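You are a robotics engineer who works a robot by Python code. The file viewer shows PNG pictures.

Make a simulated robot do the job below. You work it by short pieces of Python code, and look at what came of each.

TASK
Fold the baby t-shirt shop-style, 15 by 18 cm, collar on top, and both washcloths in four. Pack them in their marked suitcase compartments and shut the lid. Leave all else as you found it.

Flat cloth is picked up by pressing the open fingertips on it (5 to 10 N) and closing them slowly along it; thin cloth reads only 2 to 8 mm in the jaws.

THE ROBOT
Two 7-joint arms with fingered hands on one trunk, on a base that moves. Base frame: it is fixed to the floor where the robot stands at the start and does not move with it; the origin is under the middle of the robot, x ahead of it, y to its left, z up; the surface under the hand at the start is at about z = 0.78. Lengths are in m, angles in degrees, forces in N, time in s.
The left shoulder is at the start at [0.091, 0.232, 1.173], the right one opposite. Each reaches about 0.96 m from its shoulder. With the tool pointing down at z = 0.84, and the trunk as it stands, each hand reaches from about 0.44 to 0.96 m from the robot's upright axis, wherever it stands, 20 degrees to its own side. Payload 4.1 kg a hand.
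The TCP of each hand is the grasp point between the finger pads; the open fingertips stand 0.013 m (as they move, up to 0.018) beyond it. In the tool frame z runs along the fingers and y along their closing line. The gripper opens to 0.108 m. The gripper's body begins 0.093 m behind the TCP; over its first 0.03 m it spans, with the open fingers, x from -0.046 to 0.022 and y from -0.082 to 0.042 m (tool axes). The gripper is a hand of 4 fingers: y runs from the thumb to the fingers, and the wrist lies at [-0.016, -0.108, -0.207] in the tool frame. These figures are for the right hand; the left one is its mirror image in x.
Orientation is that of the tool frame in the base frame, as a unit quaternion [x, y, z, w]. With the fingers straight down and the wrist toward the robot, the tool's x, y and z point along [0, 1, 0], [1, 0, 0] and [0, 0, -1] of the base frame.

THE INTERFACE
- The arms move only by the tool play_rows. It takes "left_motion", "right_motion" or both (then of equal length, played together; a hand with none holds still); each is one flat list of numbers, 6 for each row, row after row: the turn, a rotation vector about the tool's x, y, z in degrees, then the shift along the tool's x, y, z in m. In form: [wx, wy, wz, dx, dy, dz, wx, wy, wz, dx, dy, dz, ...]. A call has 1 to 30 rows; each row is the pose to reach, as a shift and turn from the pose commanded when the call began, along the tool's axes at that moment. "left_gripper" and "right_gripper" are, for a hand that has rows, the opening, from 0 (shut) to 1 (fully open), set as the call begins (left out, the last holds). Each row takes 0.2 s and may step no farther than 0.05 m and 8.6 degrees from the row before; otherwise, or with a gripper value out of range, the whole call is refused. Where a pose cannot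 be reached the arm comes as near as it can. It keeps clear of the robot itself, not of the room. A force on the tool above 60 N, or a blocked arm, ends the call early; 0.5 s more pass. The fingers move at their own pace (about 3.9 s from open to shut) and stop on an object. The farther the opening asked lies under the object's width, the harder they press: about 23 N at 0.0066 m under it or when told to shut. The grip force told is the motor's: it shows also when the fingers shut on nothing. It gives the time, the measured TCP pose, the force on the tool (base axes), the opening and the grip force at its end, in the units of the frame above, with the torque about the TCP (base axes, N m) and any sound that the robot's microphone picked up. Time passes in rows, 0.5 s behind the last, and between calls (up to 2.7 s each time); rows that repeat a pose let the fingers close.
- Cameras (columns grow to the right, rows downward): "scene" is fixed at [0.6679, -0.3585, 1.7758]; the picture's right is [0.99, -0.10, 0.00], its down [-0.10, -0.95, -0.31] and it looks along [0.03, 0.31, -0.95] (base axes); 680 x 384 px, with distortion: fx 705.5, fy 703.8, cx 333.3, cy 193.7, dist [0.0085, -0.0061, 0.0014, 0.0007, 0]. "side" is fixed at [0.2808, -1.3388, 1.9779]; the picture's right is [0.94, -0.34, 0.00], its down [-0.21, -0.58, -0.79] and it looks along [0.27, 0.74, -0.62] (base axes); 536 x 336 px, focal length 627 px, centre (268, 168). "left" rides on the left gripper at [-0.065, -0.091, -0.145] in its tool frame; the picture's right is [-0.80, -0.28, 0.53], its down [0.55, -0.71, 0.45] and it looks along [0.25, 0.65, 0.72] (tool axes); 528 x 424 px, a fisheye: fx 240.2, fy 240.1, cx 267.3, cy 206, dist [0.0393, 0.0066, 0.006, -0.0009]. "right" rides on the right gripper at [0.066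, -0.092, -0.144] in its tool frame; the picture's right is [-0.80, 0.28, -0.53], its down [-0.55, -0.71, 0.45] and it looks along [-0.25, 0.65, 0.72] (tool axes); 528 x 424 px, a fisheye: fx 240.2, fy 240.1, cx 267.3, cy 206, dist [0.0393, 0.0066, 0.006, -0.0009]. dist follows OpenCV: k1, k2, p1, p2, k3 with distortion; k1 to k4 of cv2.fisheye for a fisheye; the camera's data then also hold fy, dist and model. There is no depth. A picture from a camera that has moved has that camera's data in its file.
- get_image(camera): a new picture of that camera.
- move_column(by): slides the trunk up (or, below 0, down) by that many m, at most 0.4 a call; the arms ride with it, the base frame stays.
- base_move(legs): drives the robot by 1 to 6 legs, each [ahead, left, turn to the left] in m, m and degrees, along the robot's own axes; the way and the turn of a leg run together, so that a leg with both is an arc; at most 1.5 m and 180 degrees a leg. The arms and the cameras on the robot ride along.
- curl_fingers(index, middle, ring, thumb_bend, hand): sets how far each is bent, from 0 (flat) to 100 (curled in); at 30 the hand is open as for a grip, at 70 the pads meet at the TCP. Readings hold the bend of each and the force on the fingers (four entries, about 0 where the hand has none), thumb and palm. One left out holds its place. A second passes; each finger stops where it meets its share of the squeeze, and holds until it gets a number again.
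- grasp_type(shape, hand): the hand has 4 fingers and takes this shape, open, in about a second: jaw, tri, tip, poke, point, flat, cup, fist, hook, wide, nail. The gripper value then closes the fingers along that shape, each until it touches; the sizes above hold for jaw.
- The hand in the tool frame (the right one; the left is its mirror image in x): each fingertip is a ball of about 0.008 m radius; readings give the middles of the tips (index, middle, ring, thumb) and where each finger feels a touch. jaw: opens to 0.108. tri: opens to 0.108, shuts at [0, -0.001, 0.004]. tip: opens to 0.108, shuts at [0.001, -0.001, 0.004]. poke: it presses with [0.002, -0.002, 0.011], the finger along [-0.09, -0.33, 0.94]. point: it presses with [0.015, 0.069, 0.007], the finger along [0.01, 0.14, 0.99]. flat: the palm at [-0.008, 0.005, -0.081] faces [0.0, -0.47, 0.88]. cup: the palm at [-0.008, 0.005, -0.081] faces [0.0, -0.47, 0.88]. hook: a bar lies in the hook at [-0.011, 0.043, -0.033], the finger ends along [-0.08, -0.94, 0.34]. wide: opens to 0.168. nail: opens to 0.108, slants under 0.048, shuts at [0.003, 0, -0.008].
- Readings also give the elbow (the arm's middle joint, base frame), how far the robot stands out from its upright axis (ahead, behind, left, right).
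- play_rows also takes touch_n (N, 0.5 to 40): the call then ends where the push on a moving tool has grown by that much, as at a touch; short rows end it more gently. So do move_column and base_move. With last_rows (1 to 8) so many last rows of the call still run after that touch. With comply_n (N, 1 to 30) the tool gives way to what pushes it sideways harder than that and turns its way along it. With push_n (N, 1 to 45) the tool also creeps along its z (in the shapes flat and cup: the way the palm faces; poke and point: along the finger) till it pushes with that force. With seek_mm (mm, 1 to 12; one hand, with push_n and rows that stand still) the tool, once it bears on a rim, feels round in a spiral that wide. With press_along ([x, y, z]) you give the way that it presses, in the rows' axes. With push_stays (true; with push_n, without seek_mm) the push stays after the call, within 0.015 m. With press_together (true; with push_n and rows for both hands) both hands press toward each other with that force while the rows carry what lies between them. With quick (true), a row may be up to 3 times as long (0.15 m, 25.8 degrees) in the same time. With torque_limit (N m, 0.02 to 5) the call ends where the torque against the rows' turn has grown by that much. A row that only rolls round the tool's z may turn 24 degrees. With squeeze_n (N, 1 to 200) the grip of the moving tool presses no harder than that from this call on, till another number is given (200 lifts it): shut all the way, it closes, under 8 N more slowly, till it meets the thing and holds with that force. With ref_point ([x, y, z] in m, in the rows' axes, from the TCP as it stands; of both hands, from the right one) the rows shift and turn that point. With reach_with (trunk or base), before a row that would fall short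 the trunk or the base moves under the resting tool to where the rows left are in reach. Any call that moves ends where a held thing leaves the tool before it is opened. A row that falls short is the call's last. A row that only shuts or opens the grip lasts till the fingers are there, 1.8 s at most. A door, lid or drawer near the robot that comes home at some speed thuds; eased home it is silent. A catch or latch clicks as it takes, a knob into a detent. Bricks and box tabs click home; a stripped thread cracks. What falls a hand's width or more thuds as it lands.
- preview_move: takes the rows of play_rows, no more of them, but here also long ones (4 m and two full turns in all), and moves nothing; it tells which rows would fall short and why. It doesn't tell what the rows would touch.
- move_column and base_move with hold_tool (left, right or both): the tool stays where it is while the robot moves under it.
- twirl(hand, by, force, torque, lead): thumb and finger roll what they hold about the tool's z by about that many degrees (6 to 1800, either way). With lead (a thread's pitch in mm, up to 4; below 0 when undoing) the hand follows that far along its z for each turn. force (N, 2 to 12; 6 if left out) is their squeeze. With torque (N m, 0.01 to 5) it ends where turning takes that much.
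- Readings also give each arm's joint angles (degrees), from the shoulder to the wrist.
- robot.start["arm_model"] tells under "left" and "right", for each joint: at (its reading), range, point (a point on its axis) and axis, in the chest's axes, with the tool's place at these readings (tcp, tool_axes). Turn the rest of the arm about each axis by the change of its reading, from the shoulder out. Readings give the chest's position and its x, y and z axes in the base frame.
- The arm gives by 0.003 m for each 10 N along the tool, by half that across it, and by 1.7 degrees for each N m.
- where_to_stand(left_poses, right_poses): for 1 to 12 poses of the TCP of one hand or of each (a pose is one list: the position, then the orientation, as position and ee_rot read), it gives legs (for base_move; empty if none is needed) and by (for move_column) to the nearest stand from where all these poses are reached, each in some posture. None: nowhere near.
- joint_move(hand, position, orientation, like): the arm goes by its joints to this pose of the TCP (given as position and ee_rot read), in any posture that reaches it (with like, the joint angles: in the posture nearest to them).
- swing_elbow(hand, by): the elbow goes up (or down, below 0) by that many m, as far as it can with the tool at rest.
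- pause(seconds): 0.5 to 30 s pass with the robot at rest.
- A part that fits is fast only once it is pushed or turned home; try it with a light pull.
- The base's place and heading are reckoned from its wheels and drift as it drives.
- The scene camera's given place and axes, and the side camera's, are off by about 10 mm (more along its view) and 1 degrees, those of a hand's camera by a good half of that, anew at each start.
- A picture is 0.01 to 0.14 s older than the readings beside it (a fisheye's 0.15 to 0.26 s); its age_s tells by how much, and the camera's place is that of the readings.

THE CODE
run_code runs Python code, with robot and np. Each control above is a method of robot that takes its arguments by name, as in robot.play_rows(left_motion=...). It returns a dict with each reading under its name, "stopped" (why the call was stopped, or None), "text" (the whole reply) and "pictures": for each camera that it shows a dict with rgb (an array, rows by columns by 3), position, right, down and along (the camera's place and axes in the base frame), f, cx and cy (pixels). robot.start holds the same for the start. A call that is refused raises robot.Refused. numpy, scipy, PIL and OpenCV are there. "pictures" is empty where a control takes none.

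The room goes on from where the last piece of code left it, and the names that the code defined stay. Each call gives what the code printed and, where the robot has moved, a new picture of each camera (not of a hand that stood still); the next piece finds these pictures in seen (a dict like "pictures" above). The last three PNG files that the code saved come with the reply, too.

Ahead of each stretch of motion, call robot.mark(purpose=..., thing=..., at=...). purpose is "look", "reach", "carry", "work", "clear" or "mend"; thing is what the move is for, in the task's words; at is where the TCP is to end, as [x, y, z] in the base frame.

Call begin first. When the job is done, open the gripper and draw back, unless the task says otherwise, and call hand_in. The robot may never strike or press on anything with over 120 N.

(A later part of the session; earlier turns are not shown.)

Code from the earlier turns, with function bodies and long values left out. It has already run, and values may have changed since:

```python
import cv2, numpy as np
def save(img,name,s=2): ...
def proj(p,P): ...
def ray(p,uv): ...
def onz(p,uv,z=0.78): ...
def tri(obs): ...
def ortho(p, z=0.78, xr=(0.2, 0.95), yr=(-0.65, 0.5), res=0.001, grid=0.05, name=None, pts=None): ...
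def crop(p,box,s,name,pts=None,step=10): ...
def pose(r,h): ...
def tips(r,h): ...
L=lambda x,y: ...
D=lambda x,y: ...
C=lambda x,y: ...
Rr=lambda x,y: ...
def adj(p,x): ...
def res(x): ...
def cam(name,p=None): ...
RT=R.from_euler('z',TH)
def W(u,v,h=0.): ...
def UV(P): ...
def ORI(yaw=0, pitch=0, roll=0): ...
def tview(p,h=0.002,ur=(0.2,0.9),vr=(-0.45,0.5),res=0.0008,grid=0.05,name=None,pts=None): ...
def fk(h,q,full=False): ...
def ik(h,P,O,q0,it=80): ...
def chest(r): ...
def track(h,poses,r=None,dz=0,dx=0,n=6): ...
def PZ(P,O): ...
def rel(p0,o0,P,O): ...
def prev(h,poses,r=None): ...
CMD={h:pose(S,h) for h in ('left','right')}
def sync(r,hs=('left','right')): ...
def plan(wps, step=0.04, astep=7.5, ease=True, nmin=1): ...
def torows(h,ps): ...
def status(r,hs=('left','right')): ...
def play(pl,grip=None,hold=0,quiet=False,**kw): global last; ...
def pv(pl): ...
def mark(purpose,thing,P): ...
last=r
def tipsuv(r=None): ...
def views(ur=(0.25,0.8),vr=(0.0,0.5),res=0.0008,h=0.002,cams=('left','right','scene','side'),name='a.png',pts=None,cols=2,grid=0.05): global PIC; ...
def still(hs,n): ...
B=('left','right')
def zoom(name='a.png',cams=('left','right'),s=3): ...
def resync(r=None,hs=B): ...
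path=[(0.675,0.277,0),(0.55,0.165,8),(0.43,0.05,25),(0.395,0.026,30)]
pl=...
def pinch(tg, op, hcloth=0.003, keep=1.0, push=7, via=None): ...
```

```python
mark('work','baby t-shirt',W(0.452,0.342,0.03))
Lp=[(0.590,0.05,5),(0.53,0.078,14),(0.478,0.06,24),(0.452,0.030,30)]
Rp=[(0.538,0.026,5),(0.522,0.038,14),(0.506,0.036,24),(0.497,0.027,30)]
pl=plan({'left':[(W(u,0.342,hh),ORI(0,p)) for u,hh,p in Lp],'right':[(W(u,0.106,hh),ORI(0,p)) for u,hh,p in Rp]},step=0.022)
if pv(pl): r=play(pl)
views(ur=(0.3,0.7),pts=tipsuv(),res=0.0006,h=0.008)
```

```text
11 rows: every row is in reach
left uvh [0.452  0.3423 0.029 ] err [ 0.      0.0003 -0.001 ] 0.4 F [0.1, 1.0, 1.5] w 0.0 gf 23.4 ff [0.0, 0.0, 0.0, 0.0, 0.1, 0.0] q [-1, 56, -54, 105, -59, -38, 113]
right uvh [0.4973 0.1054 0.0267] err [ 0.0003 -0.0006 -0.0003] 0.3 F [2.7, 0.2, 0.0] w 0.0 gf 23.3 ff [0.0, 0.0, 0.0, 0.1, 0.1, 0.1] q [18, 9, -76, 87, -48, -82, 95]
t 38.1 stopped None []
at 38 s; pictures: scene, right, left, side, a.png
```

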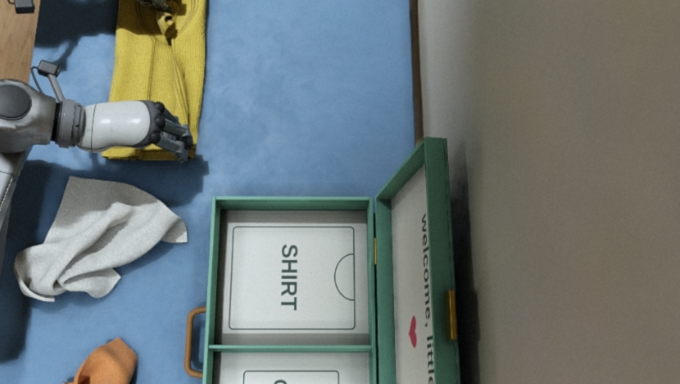

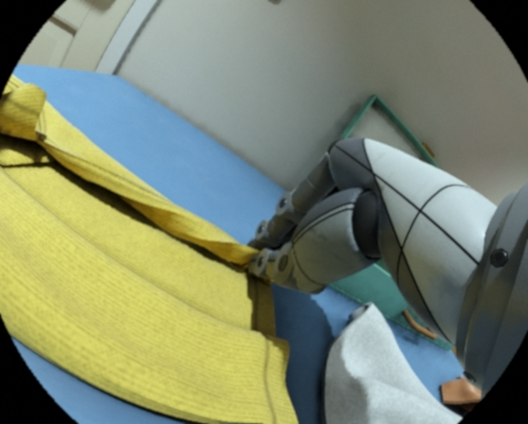

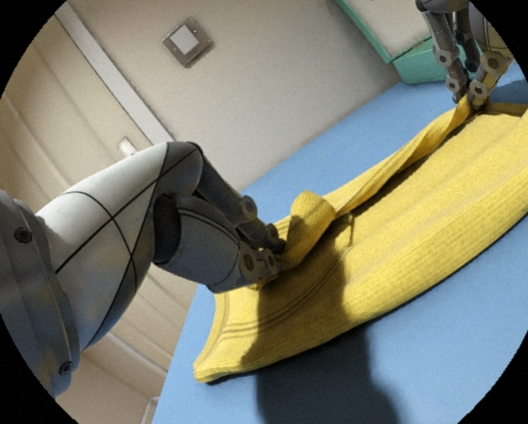

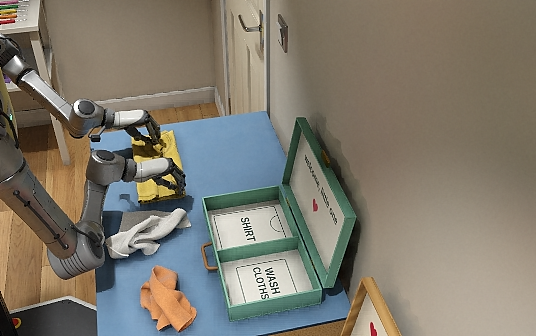

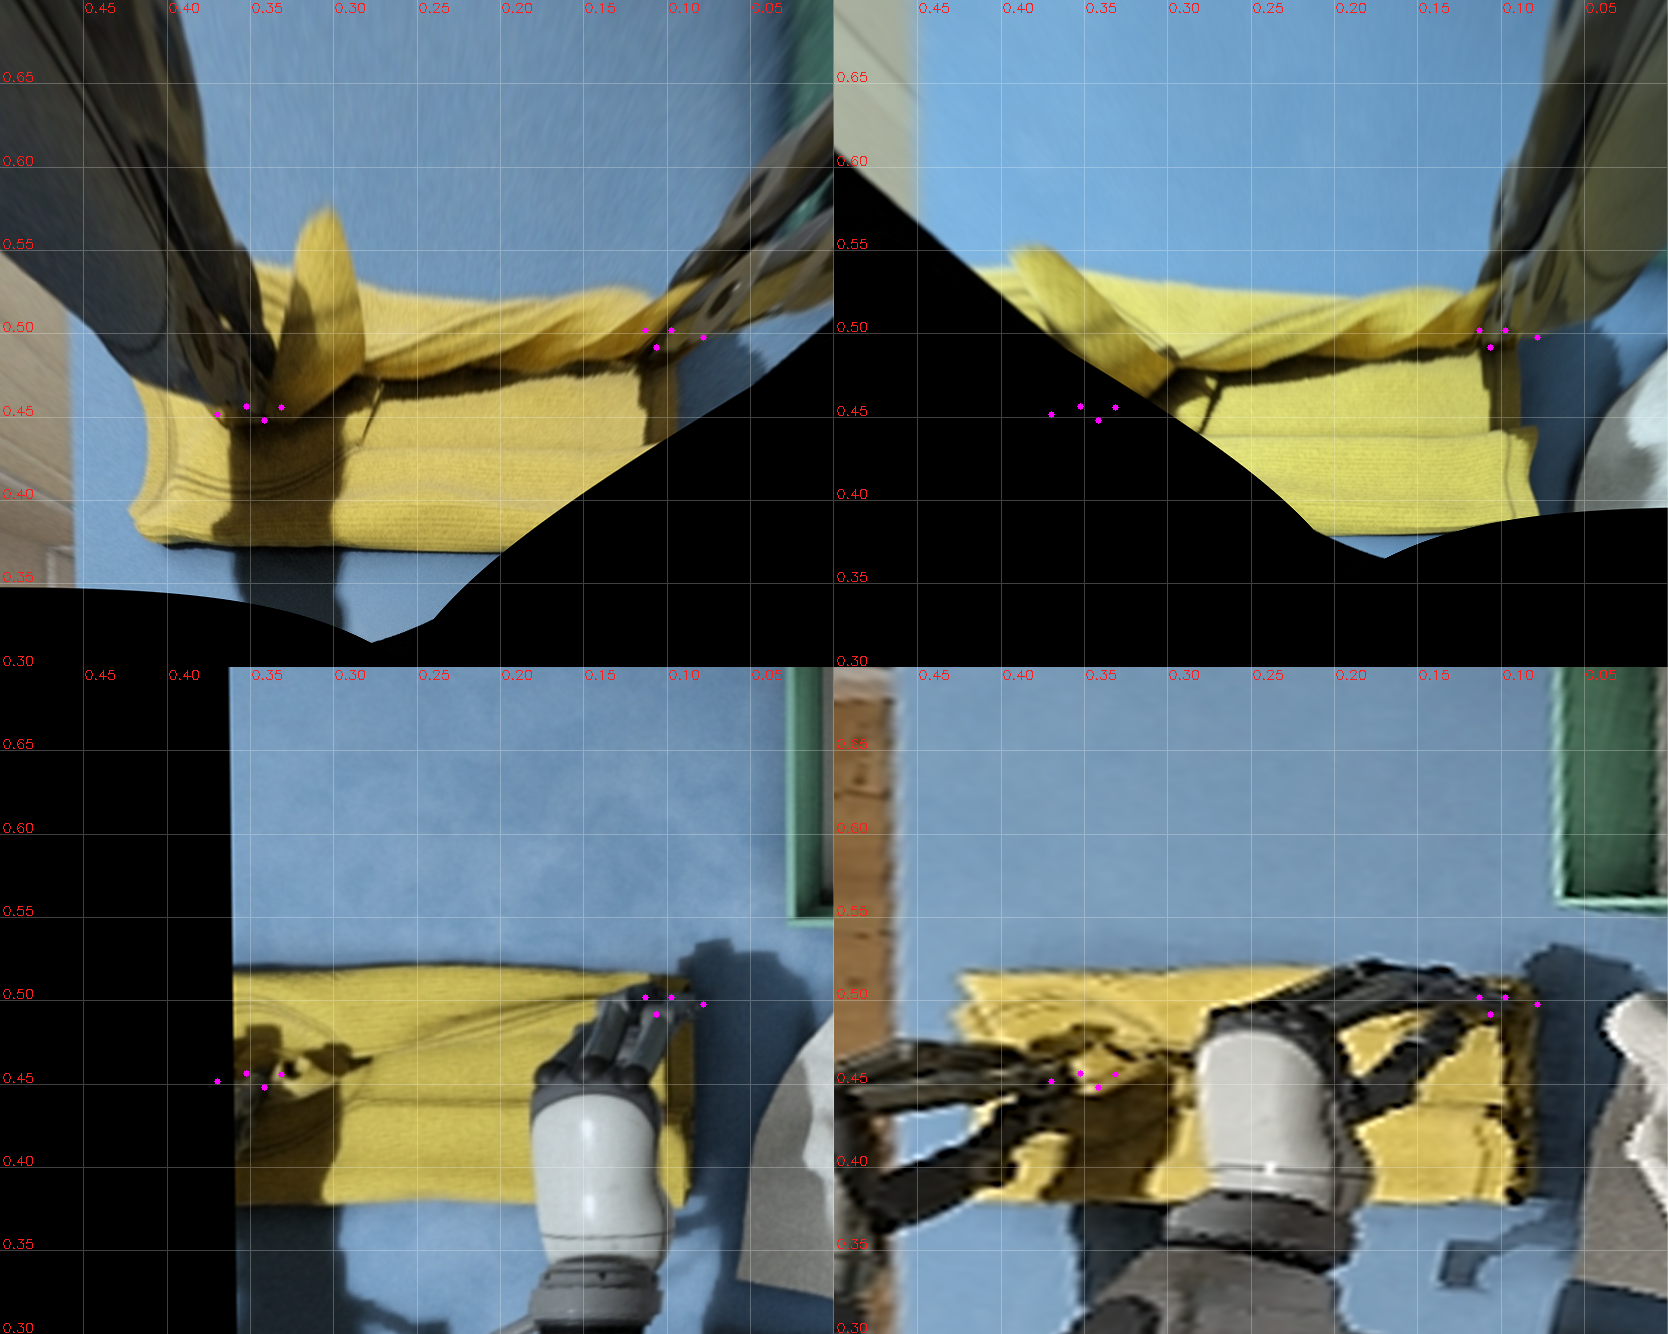

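```python
mark('clear','baby t-shirt',W(0.39,0.342,0.09))
r=play({h:[(CMD[h][0]+np.array([0,0,0.001*(i+1)]),CMD[h][1]) for i in range(3)] for h in B},grip={'left':0.25,'right':0.25},quiet=True)
pl=plan({'left':[(W(0.405,0.342,0.036),ORI(0,30)),(W(0.385,0.36,0.10),ORI(0,20))],'right':[(W(0.45,0.106,0.033),ORI(0,30)),(W(0.425,0.09,0.10),ORI(0,20))]},step=0.018)
if pv(pl): r=play(pl)
views(ur=(0.3,0.7),pts=tipsuv(),res=0.0006,h=0.008)
```

```text
8 rows: every row is in reach
left uvh [0.3842 0.3609 0.0983] err [-0.0007  0.001  -0.0017] 0.6 F [0.0, -0.4, 0.6] w 0.0279 gf 0.1 ff [0.0, 0.0, 0.1, 0.0, 0.1, 0.0] q [-5, 73, -56, 126, -40, -46, 101]
right uvh [0.4242 0.0896 0.0993] err [-0.0008 -0.0003 -0.0007] 0.4 F [1.5, 2.5, -1.2] w 0.0266 gf 0.1 ff [0.0, 0.1, 0.1, 0.1, 0.1, 0.0] q [13, 8, -74, 109, -42, -96, 77]
t 41.8 stopped None []
at 42 s; pictures: scene, right, left, side, a.png
```

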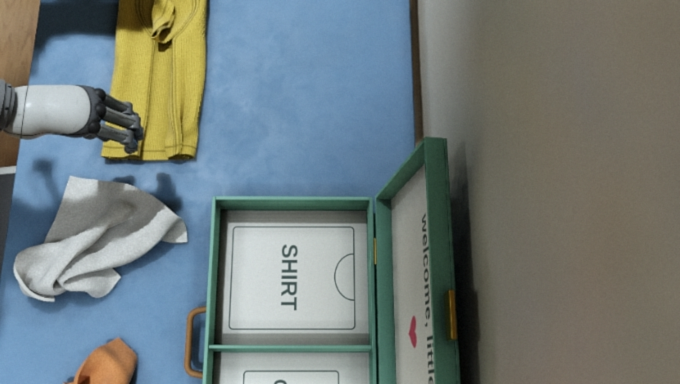

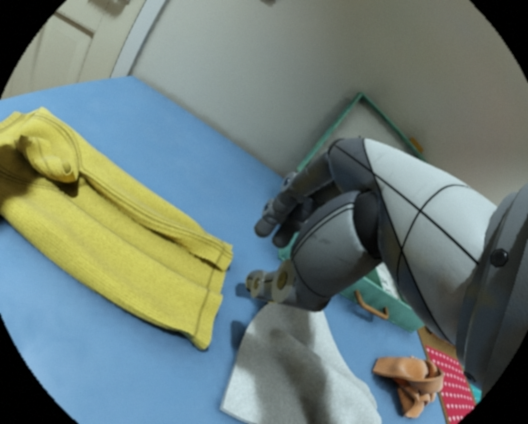

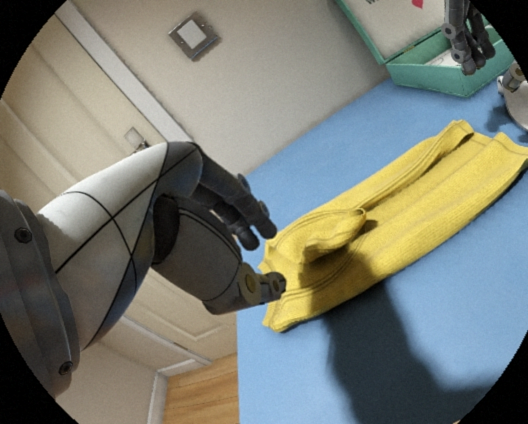

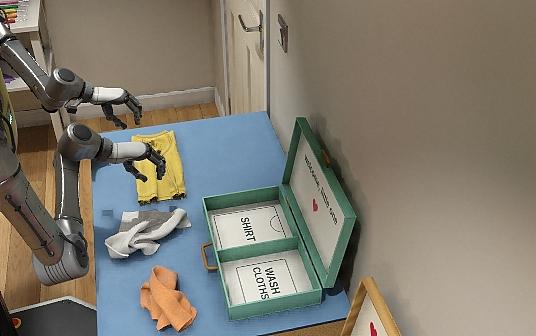

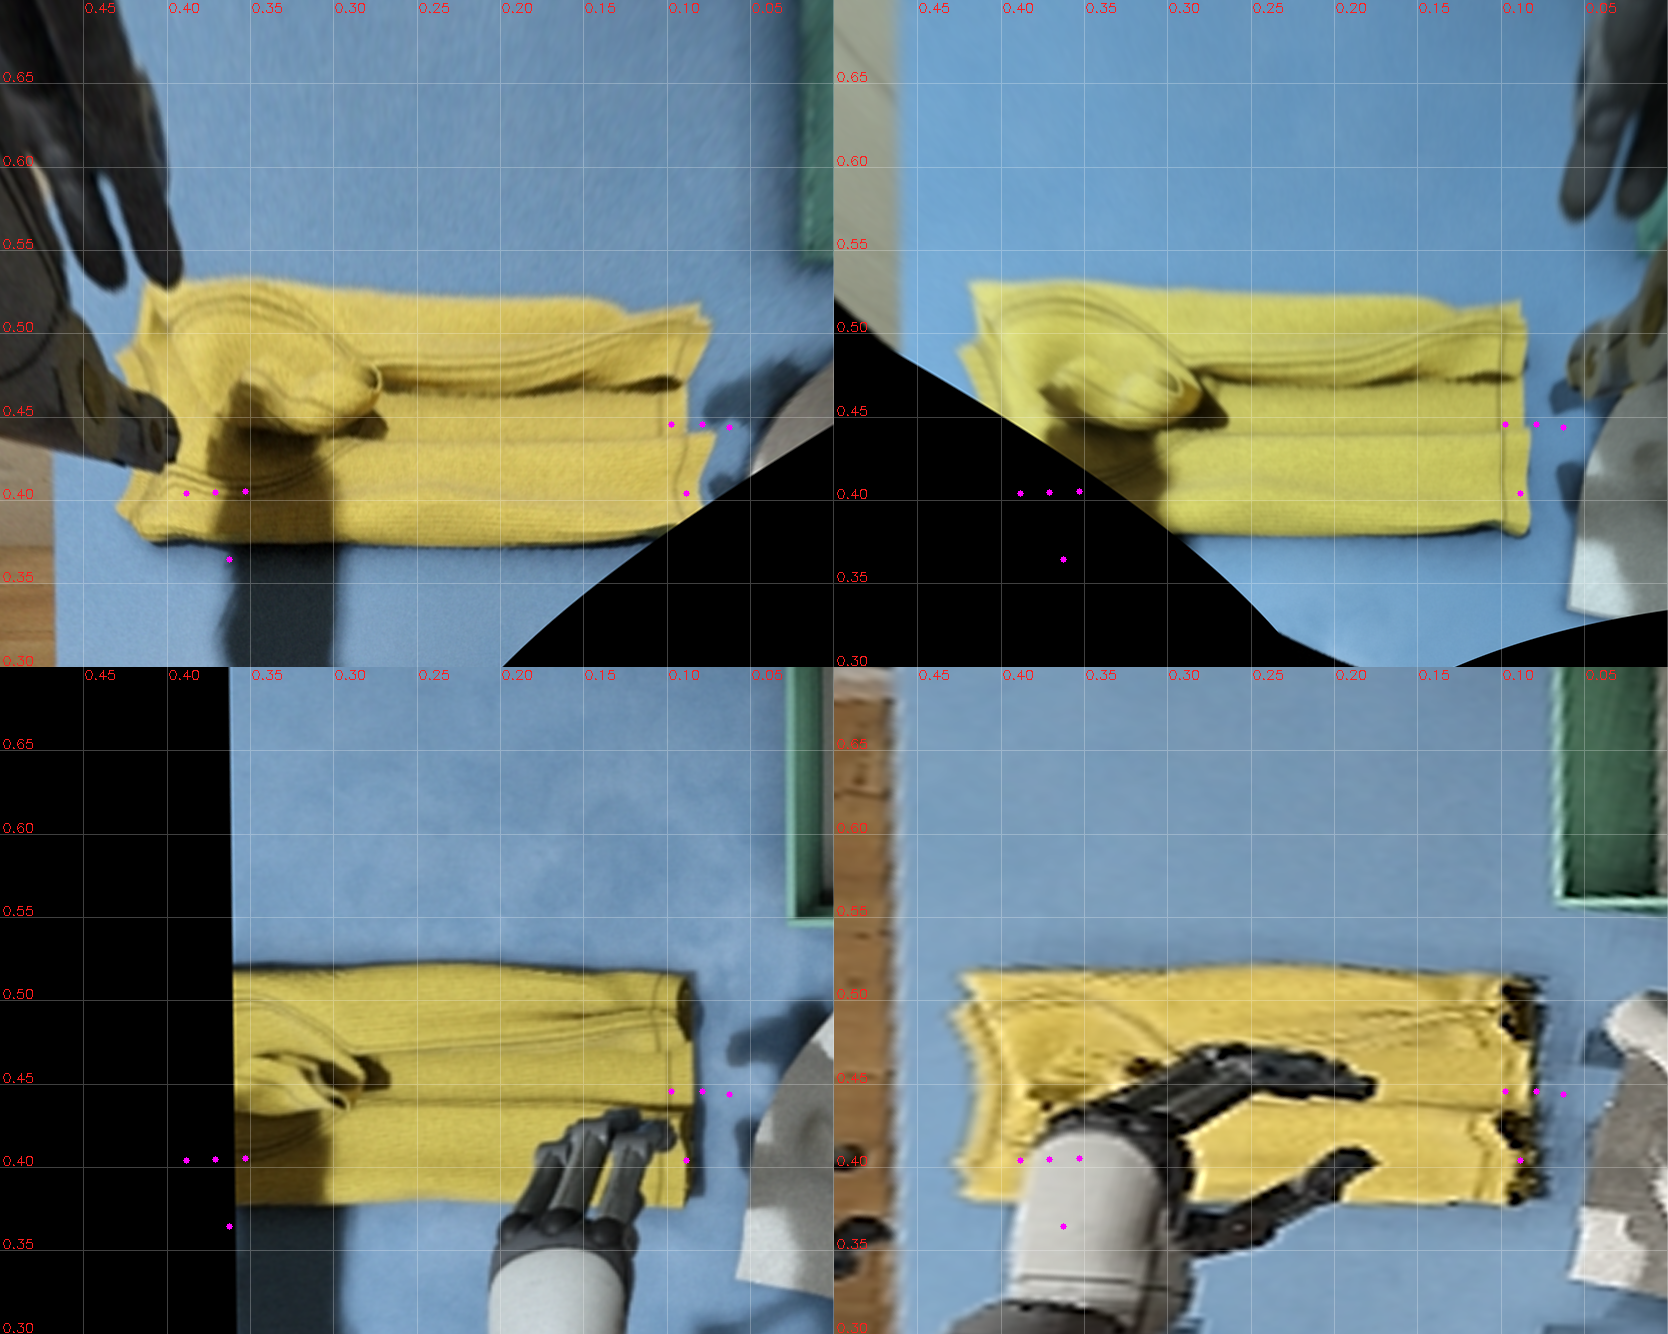

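```python
crop(PIC['left'],(250,170,400,320),6,'a.png'); crop(PIC['right'],(0,100,150,250),6,'b.png'); crop(PIC['scene'],(100,0,230,80),9,'c.png')
```

```text
at 42 s; pictures: a.png, b.png, c.png
```

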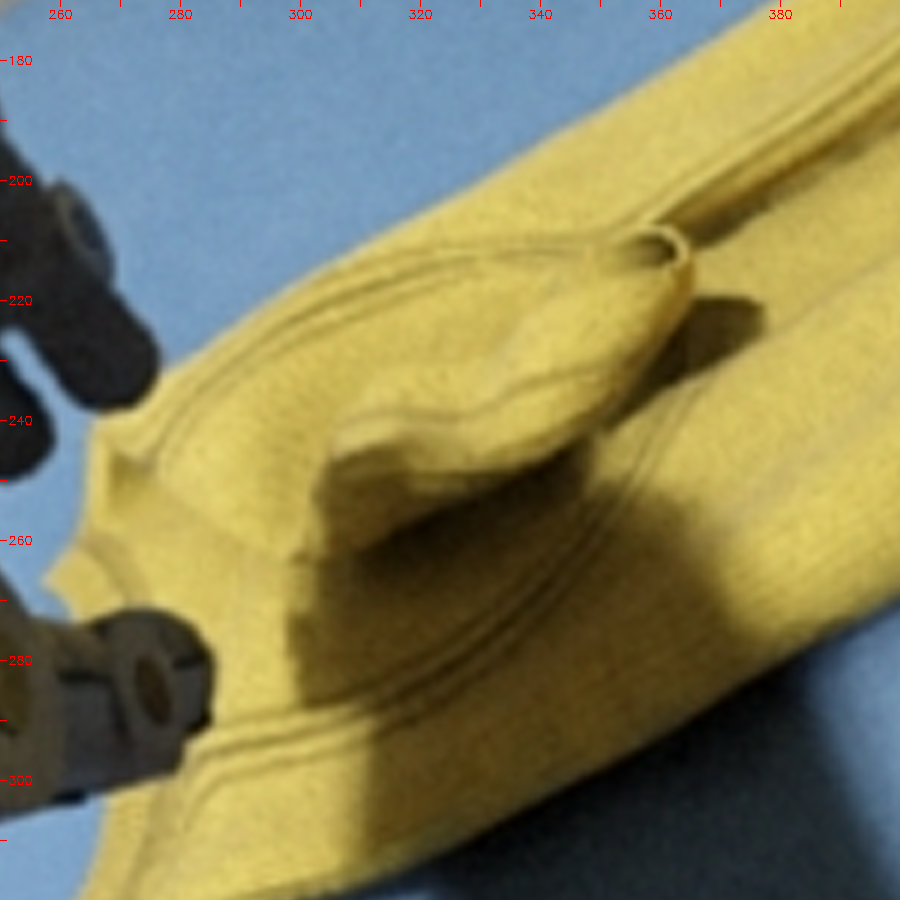

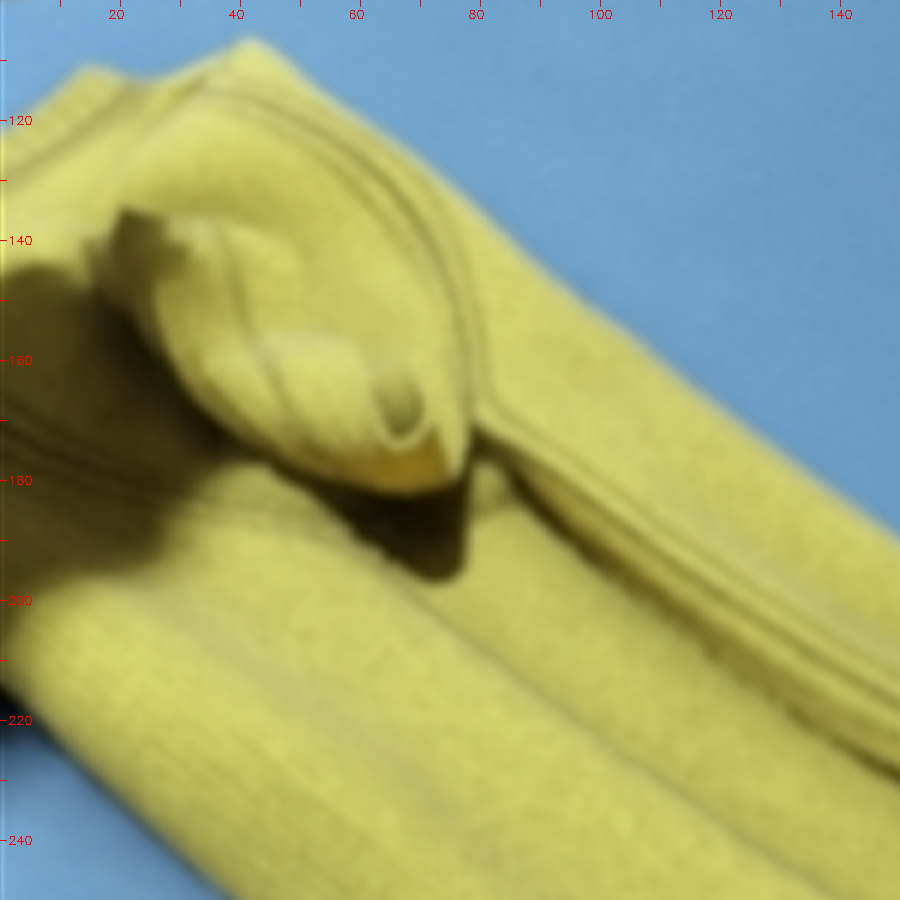

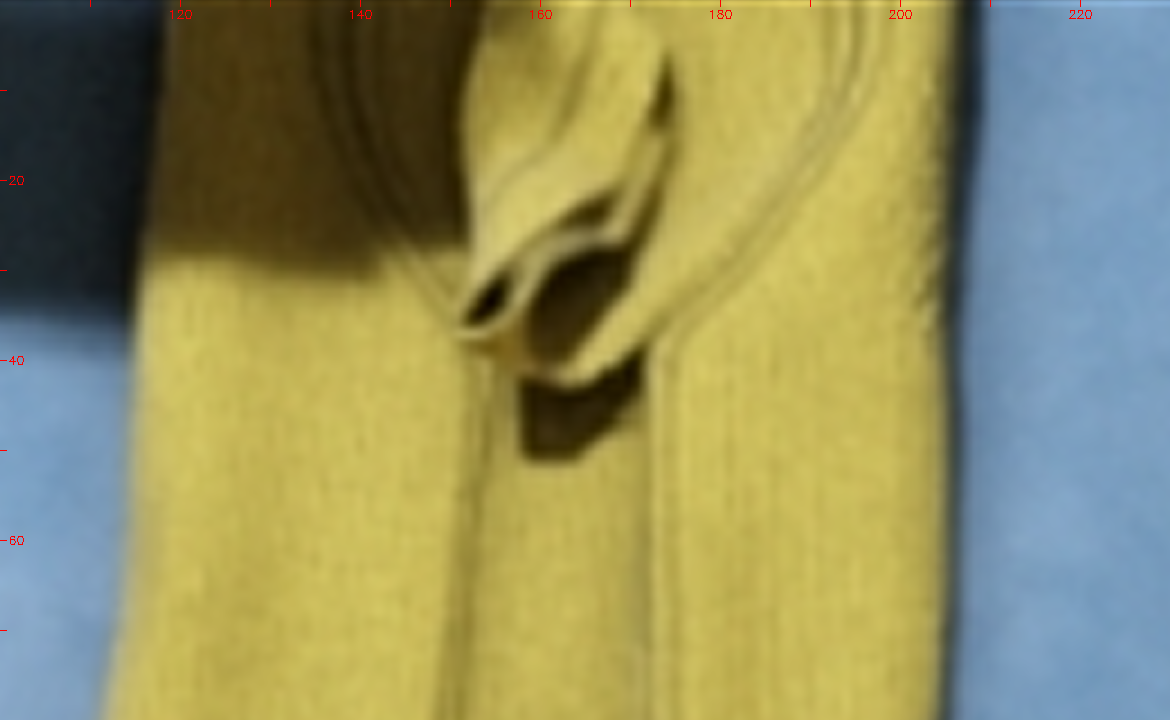

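```python
def T3(**k):
    X,e=tri([(PIC[c],uv) for c,uv in k.items()]); print(UV(X).round(4),[a.tolist() for a in e]); return UV(X)
T3(left=(364,212),right=(68,174.5),scene=(151.5,37))
T3(left=(306,246),right=(21,135))
T3(right=(79,170),scene=(172,38))
T3(left=(318,238),right=(44,138),scene=(174,6))
T3(left=(257,266),right=(15,111))
T3(left=(266,240),right=(42,106.5))
```

```text
[0.4424 0.2754 0.0319] [[-0.6, -1.2], [-2.0, -0.1], [0.3, 1.1]]
[0.4434 0.3476 0.0329] [[-0.2, -0.2], [-0.1, 0.3]]
[0.4703 0.2823 0.0188] [[-0.6, -0.8], [0.1, 0.7]]
[0.4683 0.3388 0.0194] [[-4.8, -2.7], [-1.0, 4.4], [-0.7, 1.0]]
[ 4.981e-01  4.370e-01 -3.000e-04] [[0.0, 0.0], [0.0, -0.0]]
[0.5202 0.4073 0.0155] [[-0.2, -0.2], [-0.1, 0.3]]
at 42 s; pictures: none, as the robot has not moved
```

```python
def prev2(wps,r=None):
    r=r or last; a={}
    for h,ps in wps.items():
        rows=[]
        for P,O in ps: rows+=rel(*CMD[h],P,O)
        a[h+'_motion']=[float(x) for x in rows]
    t=robot.preview_move(**a)['text']; print('\n'.join(l for l in t.split('\n') if 'fingertips' not in l))
for yl,yr,rl,rr in [(-90,90,0,0),(-90,90,-8,-8),(-75,75,-8,-8)]:
    print(yl,yr,rl,rr, 'wrist dirs',RT.inv().apply(ORI(yl,0,rl).apply([0,0,-1])).round(2),RT.inv().apply(ORI(yr,0,rr).apply([0,0,-1])).round(2))
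    prev2({'left':[(W(0.5,0.3,0.1),ORI(yl/2,0,0)),(W(0.497,0.10,0.08),ORI(yl,0,rl)),(W(0.497,0.10,0.013),ORI(yl,0,rl)),(W(0.497,0.26,0.13),ORI(yl,10,rl)),(W(0.497,0.40,0.04),ORI(yl,25,rl))],
       'right':[(W(0.398,0.05,0.1),ORI(yr/2,0,0)),(W(0.398,0.10,0.08),ORI(yr,0,rr)),(W(0.398,0.10,0.013),ORI(yr,0,rr)),(W(0.398,0.26,0.13),ORI(yr,-5,rr)),(W(0.398,0.40,0.04),ORI(yr,-15,rr))]})
away=(W(0.40,-0.40,0.2),ORI(20))
prev2({'left':[(W(0.45,0.27,0.1),ORI(-90)),(W(0.45,0.27,0.25),ORI(-90)),(W(0.6,0.1,0.27),ORI(-45)),(W(0.73,-0.09,0.22),ORI(0)),(W(0.6,-0.09,0.05),ORI(0,10))],'right':[away]*5})
```

```text
-90 90 0 0 wrist dirs [0. 0. 1.] [0. 0. 1.]
right hand would fall short: row 5 (row 5: the arm would meet the robot's body; short by 0.021 m and 1.0 degrees; the last pose is in reach with the trunk moved by -0.15 m; with reach_with the robot looks for a place from which the rows are in reach)
-90 90 -8 -8 wrist dirs [0.14 0.   0.99] [-0.14  0.    0.99]
right hand would fall short: row 5 (row 5: the arm would meet the robot's body; short by 0.021 m and 1.0 degrees; the last pose is in reach with the trunk moved by -0.15 m; with reach_with the robot looks for a place from which the rows are in reach)
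-75 75 -8 -8 wrist dirs [0.13 0.04 0.99] [-0.13  0.04  0.99]
right hand would fall short: row 5 (row 5: the arm would meet the robot's body; short by 0.026 m and 2.0 degrees; no clear posture reaches the last pose from here; it does with the base 0.0 m ahead and 0.1 to the left; it does with the tool turned by [14.0, 6.0, -1.0] degrees about the base axes; with reach_with the robot looks for a place from which the rows are in reach)
right hand would fall short: row 1, 2, 3, 4, 5 (row 1: joint 4 at its end (1 is at the shoulder); short by 0.26 m and 15.0 degrees; another posture of the arm reaches the last pose; with reach_with the robot looks for a place from which the rows are in reach)
at 42 s; pictures: scene, side
```

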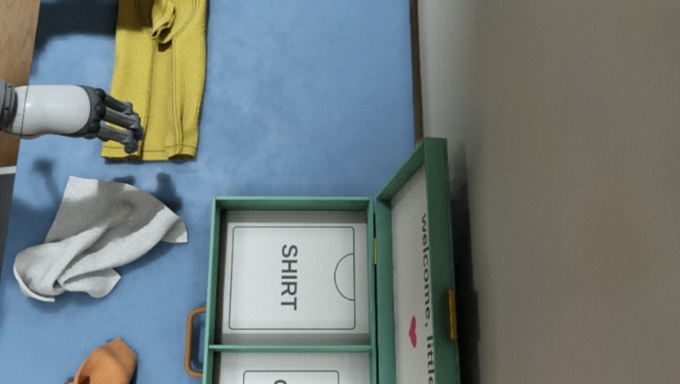

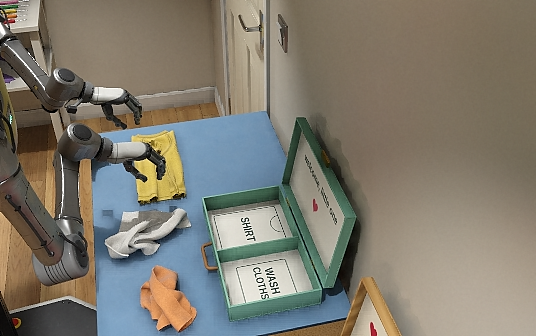

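```python
mark('mend','baby t-shirt sleeve',W(0.357,0.305,0.03))
O=ORI(0,-12)
pl=plan({'left':[(W(0.44,0.315,0.085),ORI(0,-6)),(W(0.455,0.305,0.05),O),(W(0.452,0.305,0.034),O)]},step=0.03)
if pv(pl): r=play(pl,grip={'left':0.6},quiet=True)
pl=plan({'left':[(W(0.43,0.305,0.031),O),(W(0.385,0.305,0.029),O),(W(0.362,0.305,0.031),O),(W(0.352,0.30,0.06),O),(W(0.37,0.29,0.10),ORI(-15,-5))]},step=0.015)
if not r['stopped'] and pv(pl): r=play(pl)
views(ur=(0.3,0.7),res=0.0006,h=0.008); crop(PIC['scene'],(90,0,230,170),6,'b.png')
```

```text
7 rows: every row is in reach
13 rows: every row is in reach
left uvh [0.3694 0.2913 0.0985] err [-0.0005  0.0014 -0.0015] 0.2 F [-1.8, -0.4, -0.3] w 0.065 gf 0.0 ff [0.0, 0.0, 0.1, 0.1, 0.0, 0.0] q [23, 73, -74, 139, 7, -58, 71]
t 46.7 stopped None []
at 47 s; pictures: scene, left, side, a.png, b.png
```

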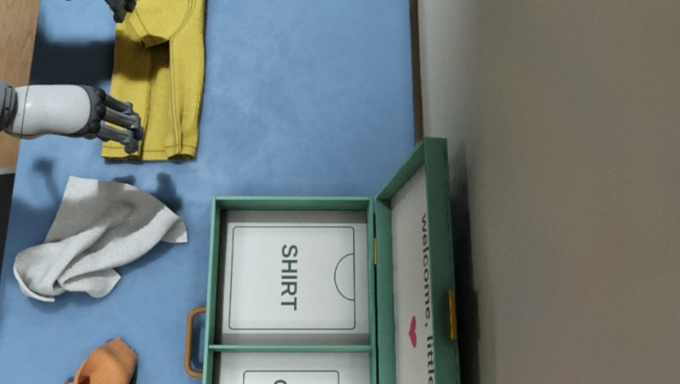

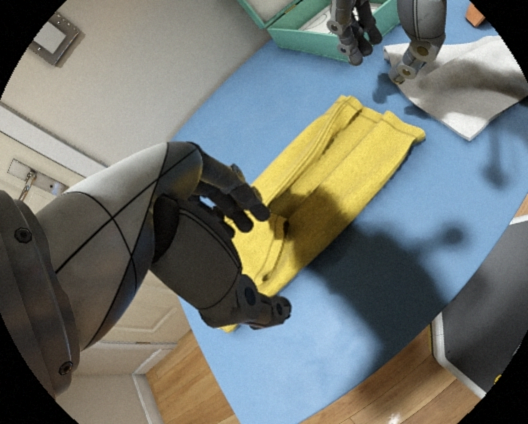

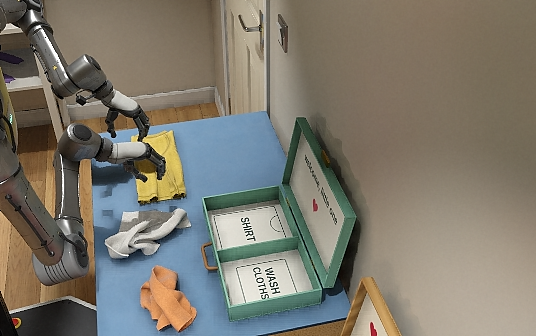

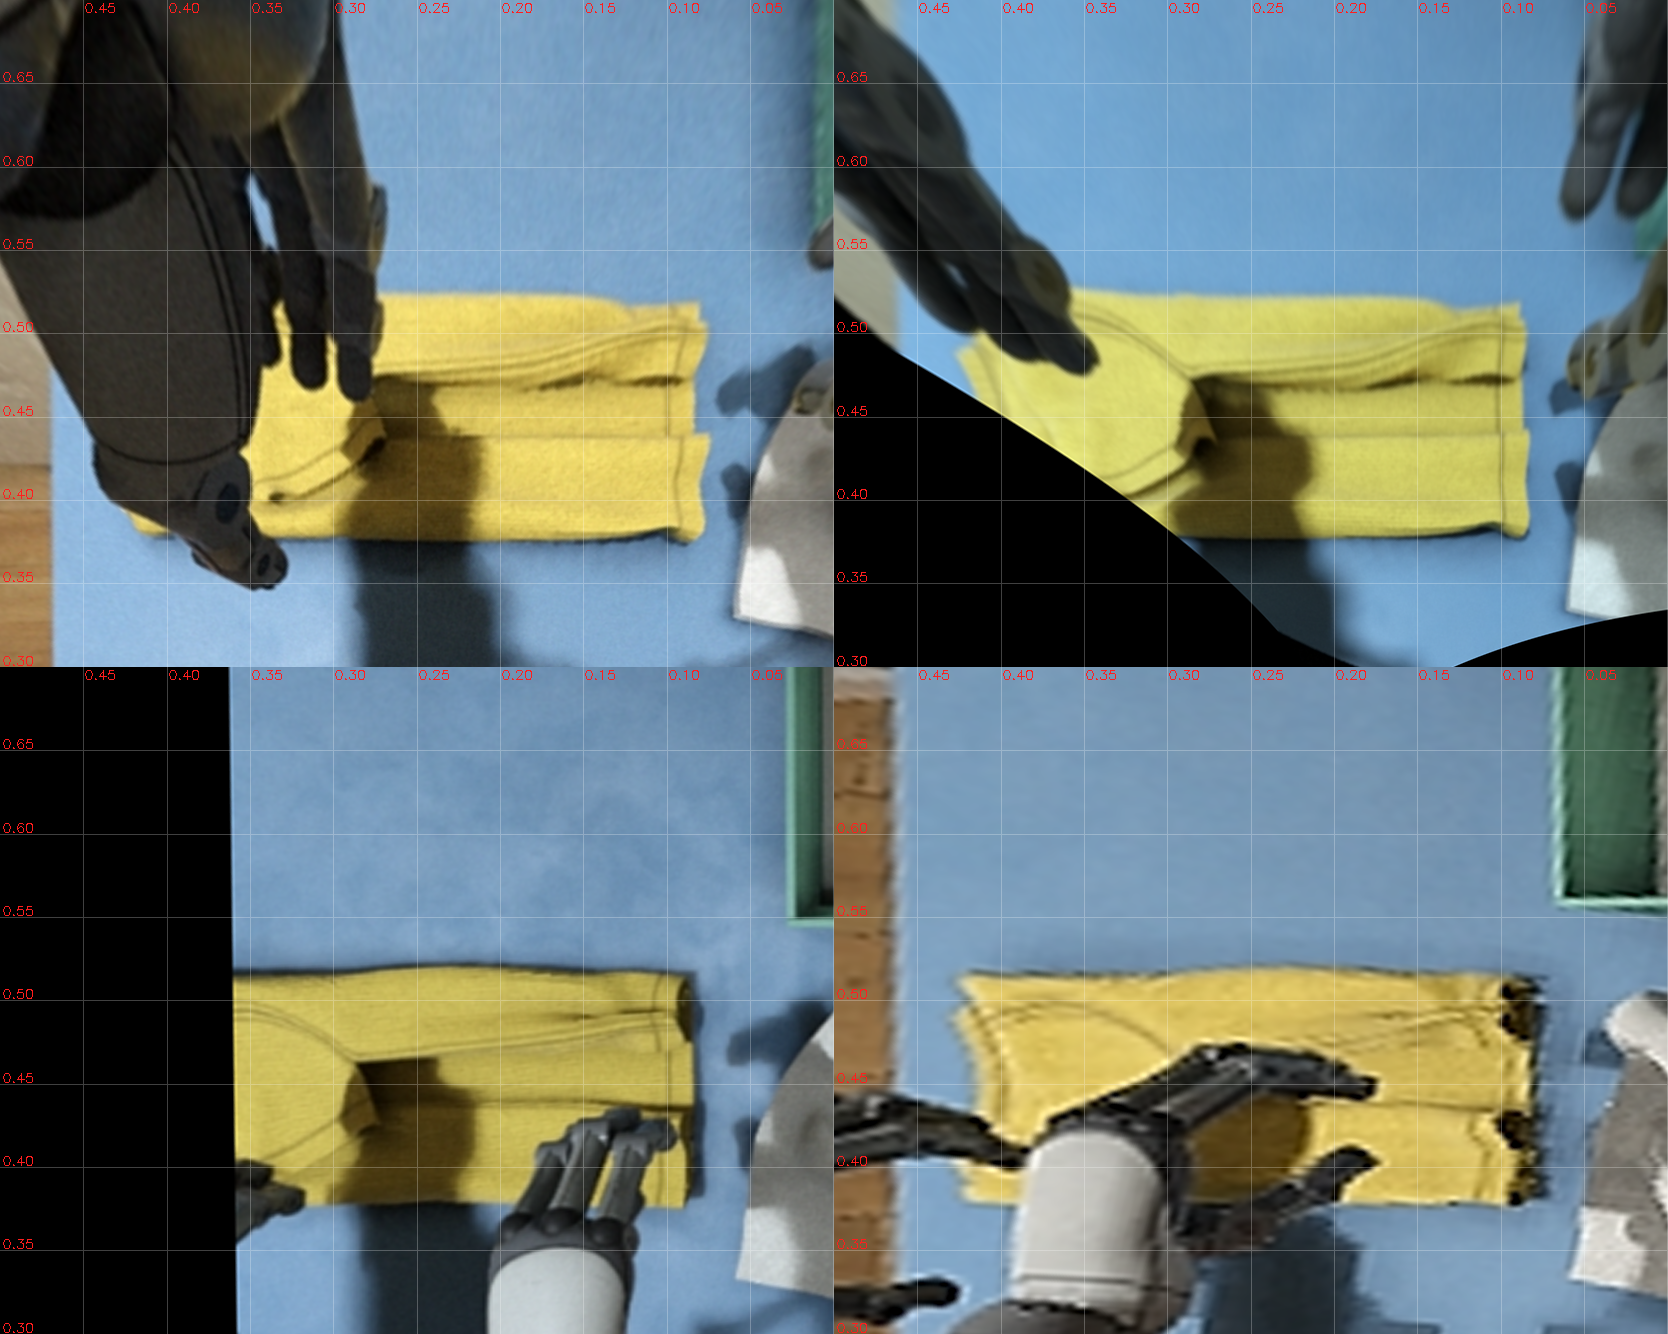

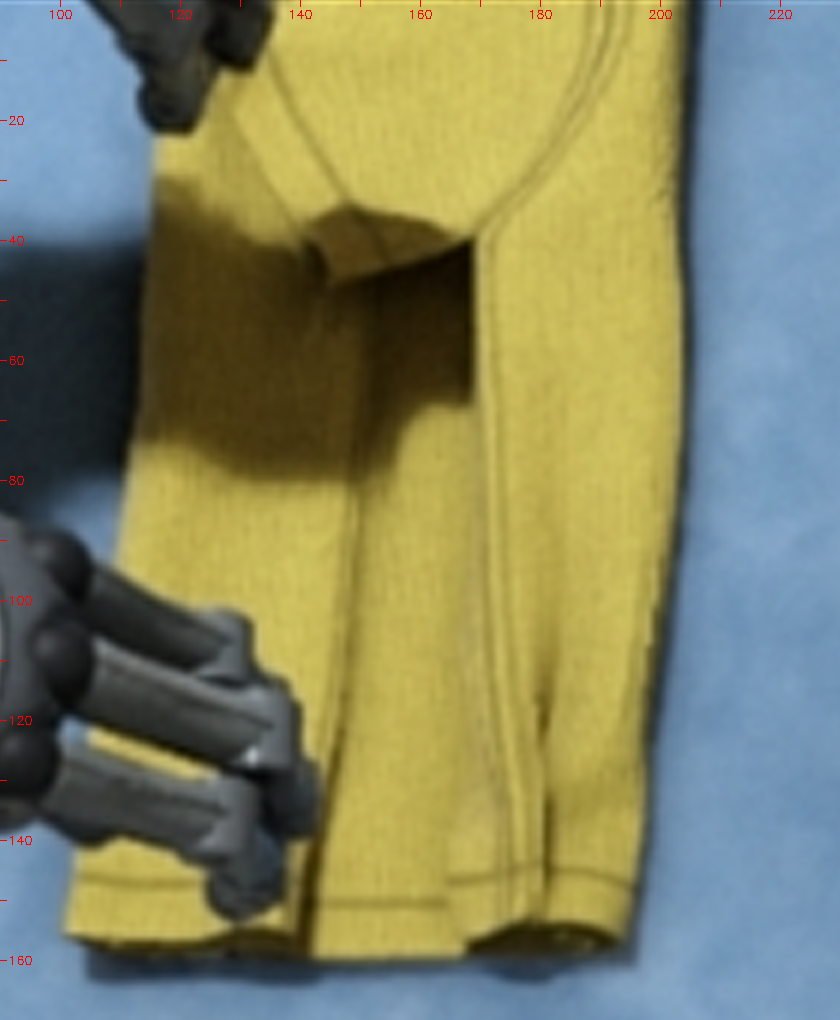

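```python
mark('reach','baby t-shirt',W(0.495,0.1045,0.013))
OL=ORI(-90,0,-5); OR=ORI(90,0,-5)
via={'left':[(W(0.48,0.20,0.10),ORI(-60,0,-3)),(W(0.495,0.11,0.065),OL)],'right':[(W(0.40,0.075,0.085),ORI(55,5,-3)),(W(0.398,0.10,0.065),OR)]}
r=pinch({'left':(0.495,0.1045,OL),'right':(0.398,0.1045,OR)},0.31,hcloth=0.004,keep={'left':1,'right':-1},via=via)
zoom()
```

```text
16 rows: every row is in reach
left uvh [0.4943 0.105  0.0144] err [-0.0007  0.0005 -0.0021] 0.1 F [-0.3, 0.8, 5.3] w 0.0293 gf 1.8 ff [0.0, 0.0, 0.1, 0.0, 0.0, 0.0] q [70, 39, -106, 100, 102, -22, -38]
right uvh [0.3979 0.1039 0.0159] err [-0.0002 -0.0006 -0.0006] 0.3 F [1.8, 0.1, 7.2] w 0.0337 gf 0.0 ff [0.1, 0.1, 0.0, 0.1, 0.0, 0.1] q [43, 31, -90, 114, 24, -45, 19]
t 52.2 stopped None []
left uvh [0.4948 0.1188 0.0128] err [-0.0003 -0.0004 -0.0037] 0.2 F [-0.2, -3.0, 6.2] w 0.0068 gf 23.0 ff [0.0, 0.0, 0.0, 0.1, 0.0, 0.0] q [69, 41, -104, 100, 103, -24, -42]
right uvh [0.398  0.124  0.0161] err [-0.0001 -0.0012 -0.0004] 0.3 F [1.2, -3.2, 6.6] w 0.0 gf 23.3 ff [0.0, 0.0, 0.0, 0.1, 0.0, 0.0] q [44, 28, -90, 112, 25, -46, 20]
t 54.6 stopped None []
at 55 s; pictures: scene, right, left, side, a.png
```

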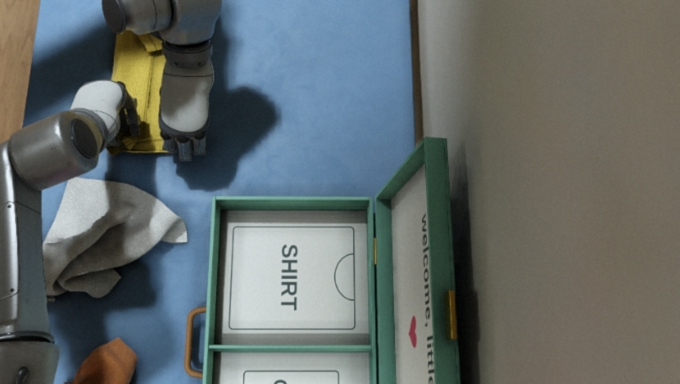

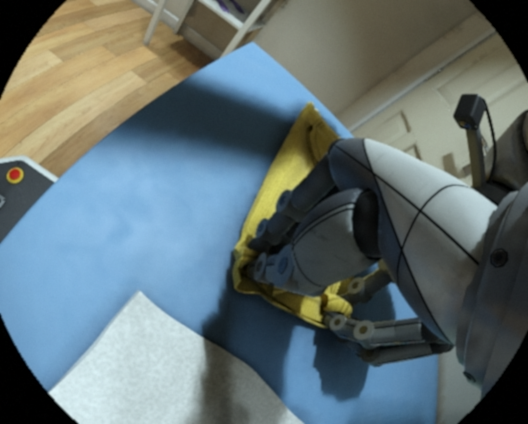

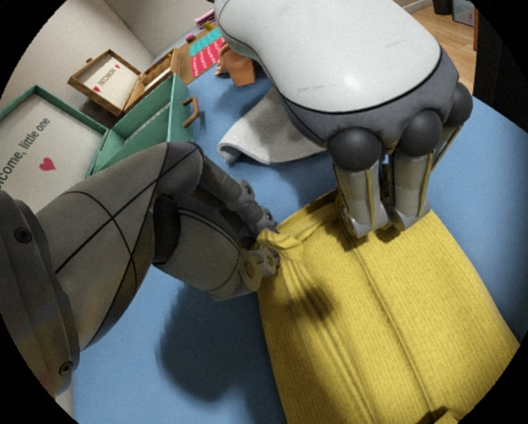

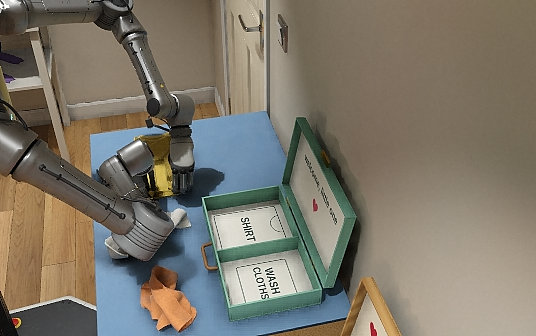

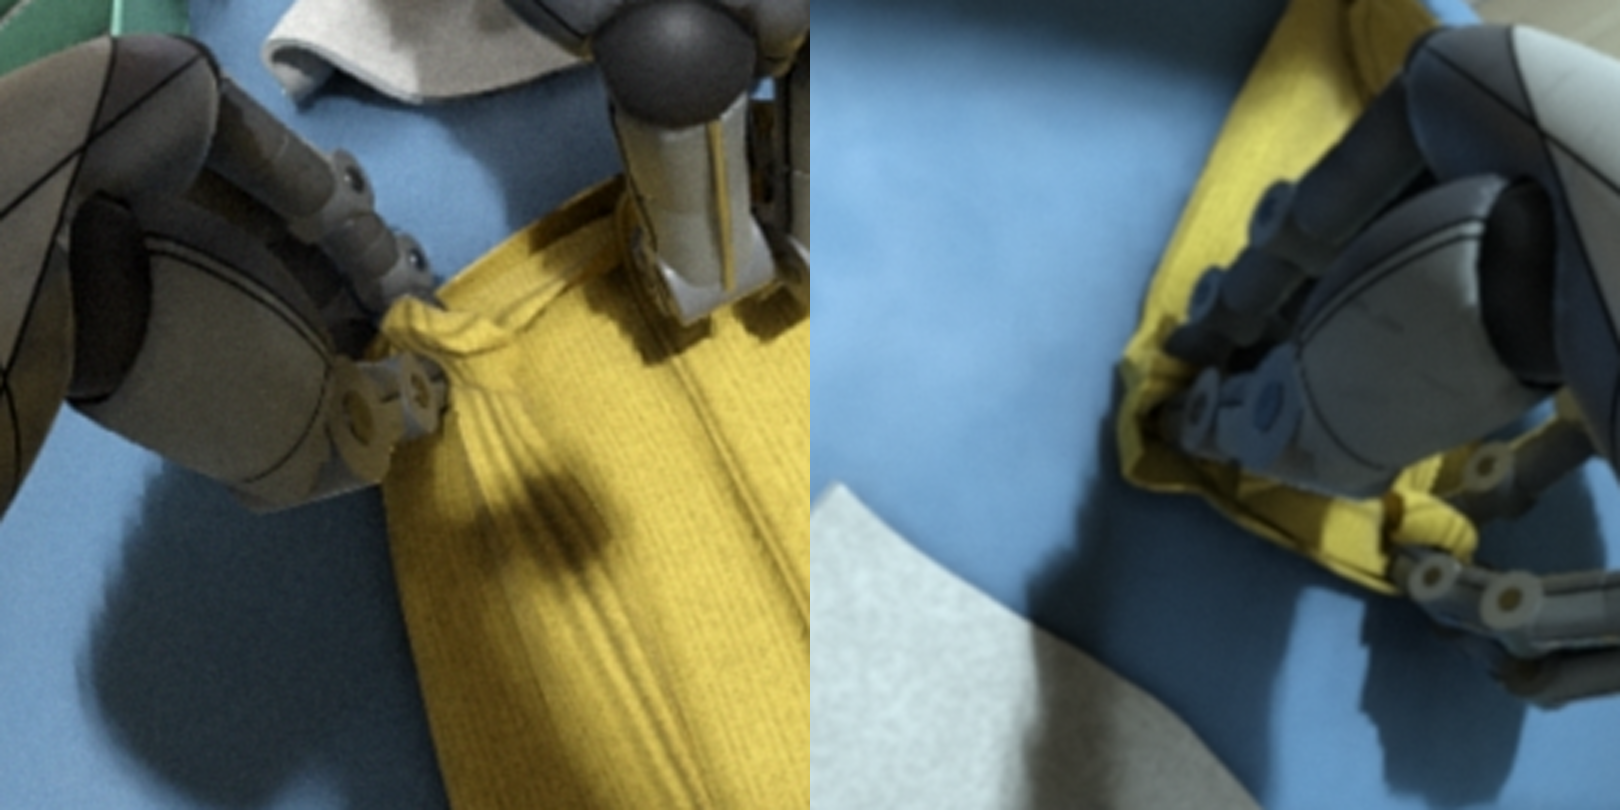

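```python
mark('work','baby t-shirt',W(0.495,0.378,0.04))
path=[(0.127,0.05,2,0),(0.175,0.098,6,0)]
pl=plan({'left':[(W(0.496,v,hh),ORI(-90,pL,-5)) for v,hh,pL,pR in path],'right':[(W(0.397,v+0.003,hh),ORI(90,pR,-5)) for v,hh,pL,pR in path]},step=0.022)
if pv(pl): r=play(pl)
zoom(); crop(cam('scene'),(70,0,260,190),5,'b.png'); crop(cam('side'),(110,110,220,220),8,'c.png')
```

```text
6 rows: every row is in reach
left uvh [0.4955 0.1759 0.0979] err [-0.0004  0.001  -0.0001] 0.4 F [-0.2, 0.7, -0.2] w 0.0045 gf 23.0 ff [0.0, 0.0, 0.1, 0.0, 0.0, 0.1] q [68, 55, -92, 108, 115, -32, -54]
right uvh [0.3967 0.1787 0.0982] err [-0.0002  0.0007  0.0002] 0.4 F [0.0, -0.4, -0.9] w 0.0 gf 23.2 ff [0.0, 0.0, 0.1, 0.1, 0.0, 0.0] q [52, 23, -86, 117, 31, -56, 24]
t 57.2 stopped None []
at 57 s; pictures: scene, right, left, side, a.png, b.png, c.png
```

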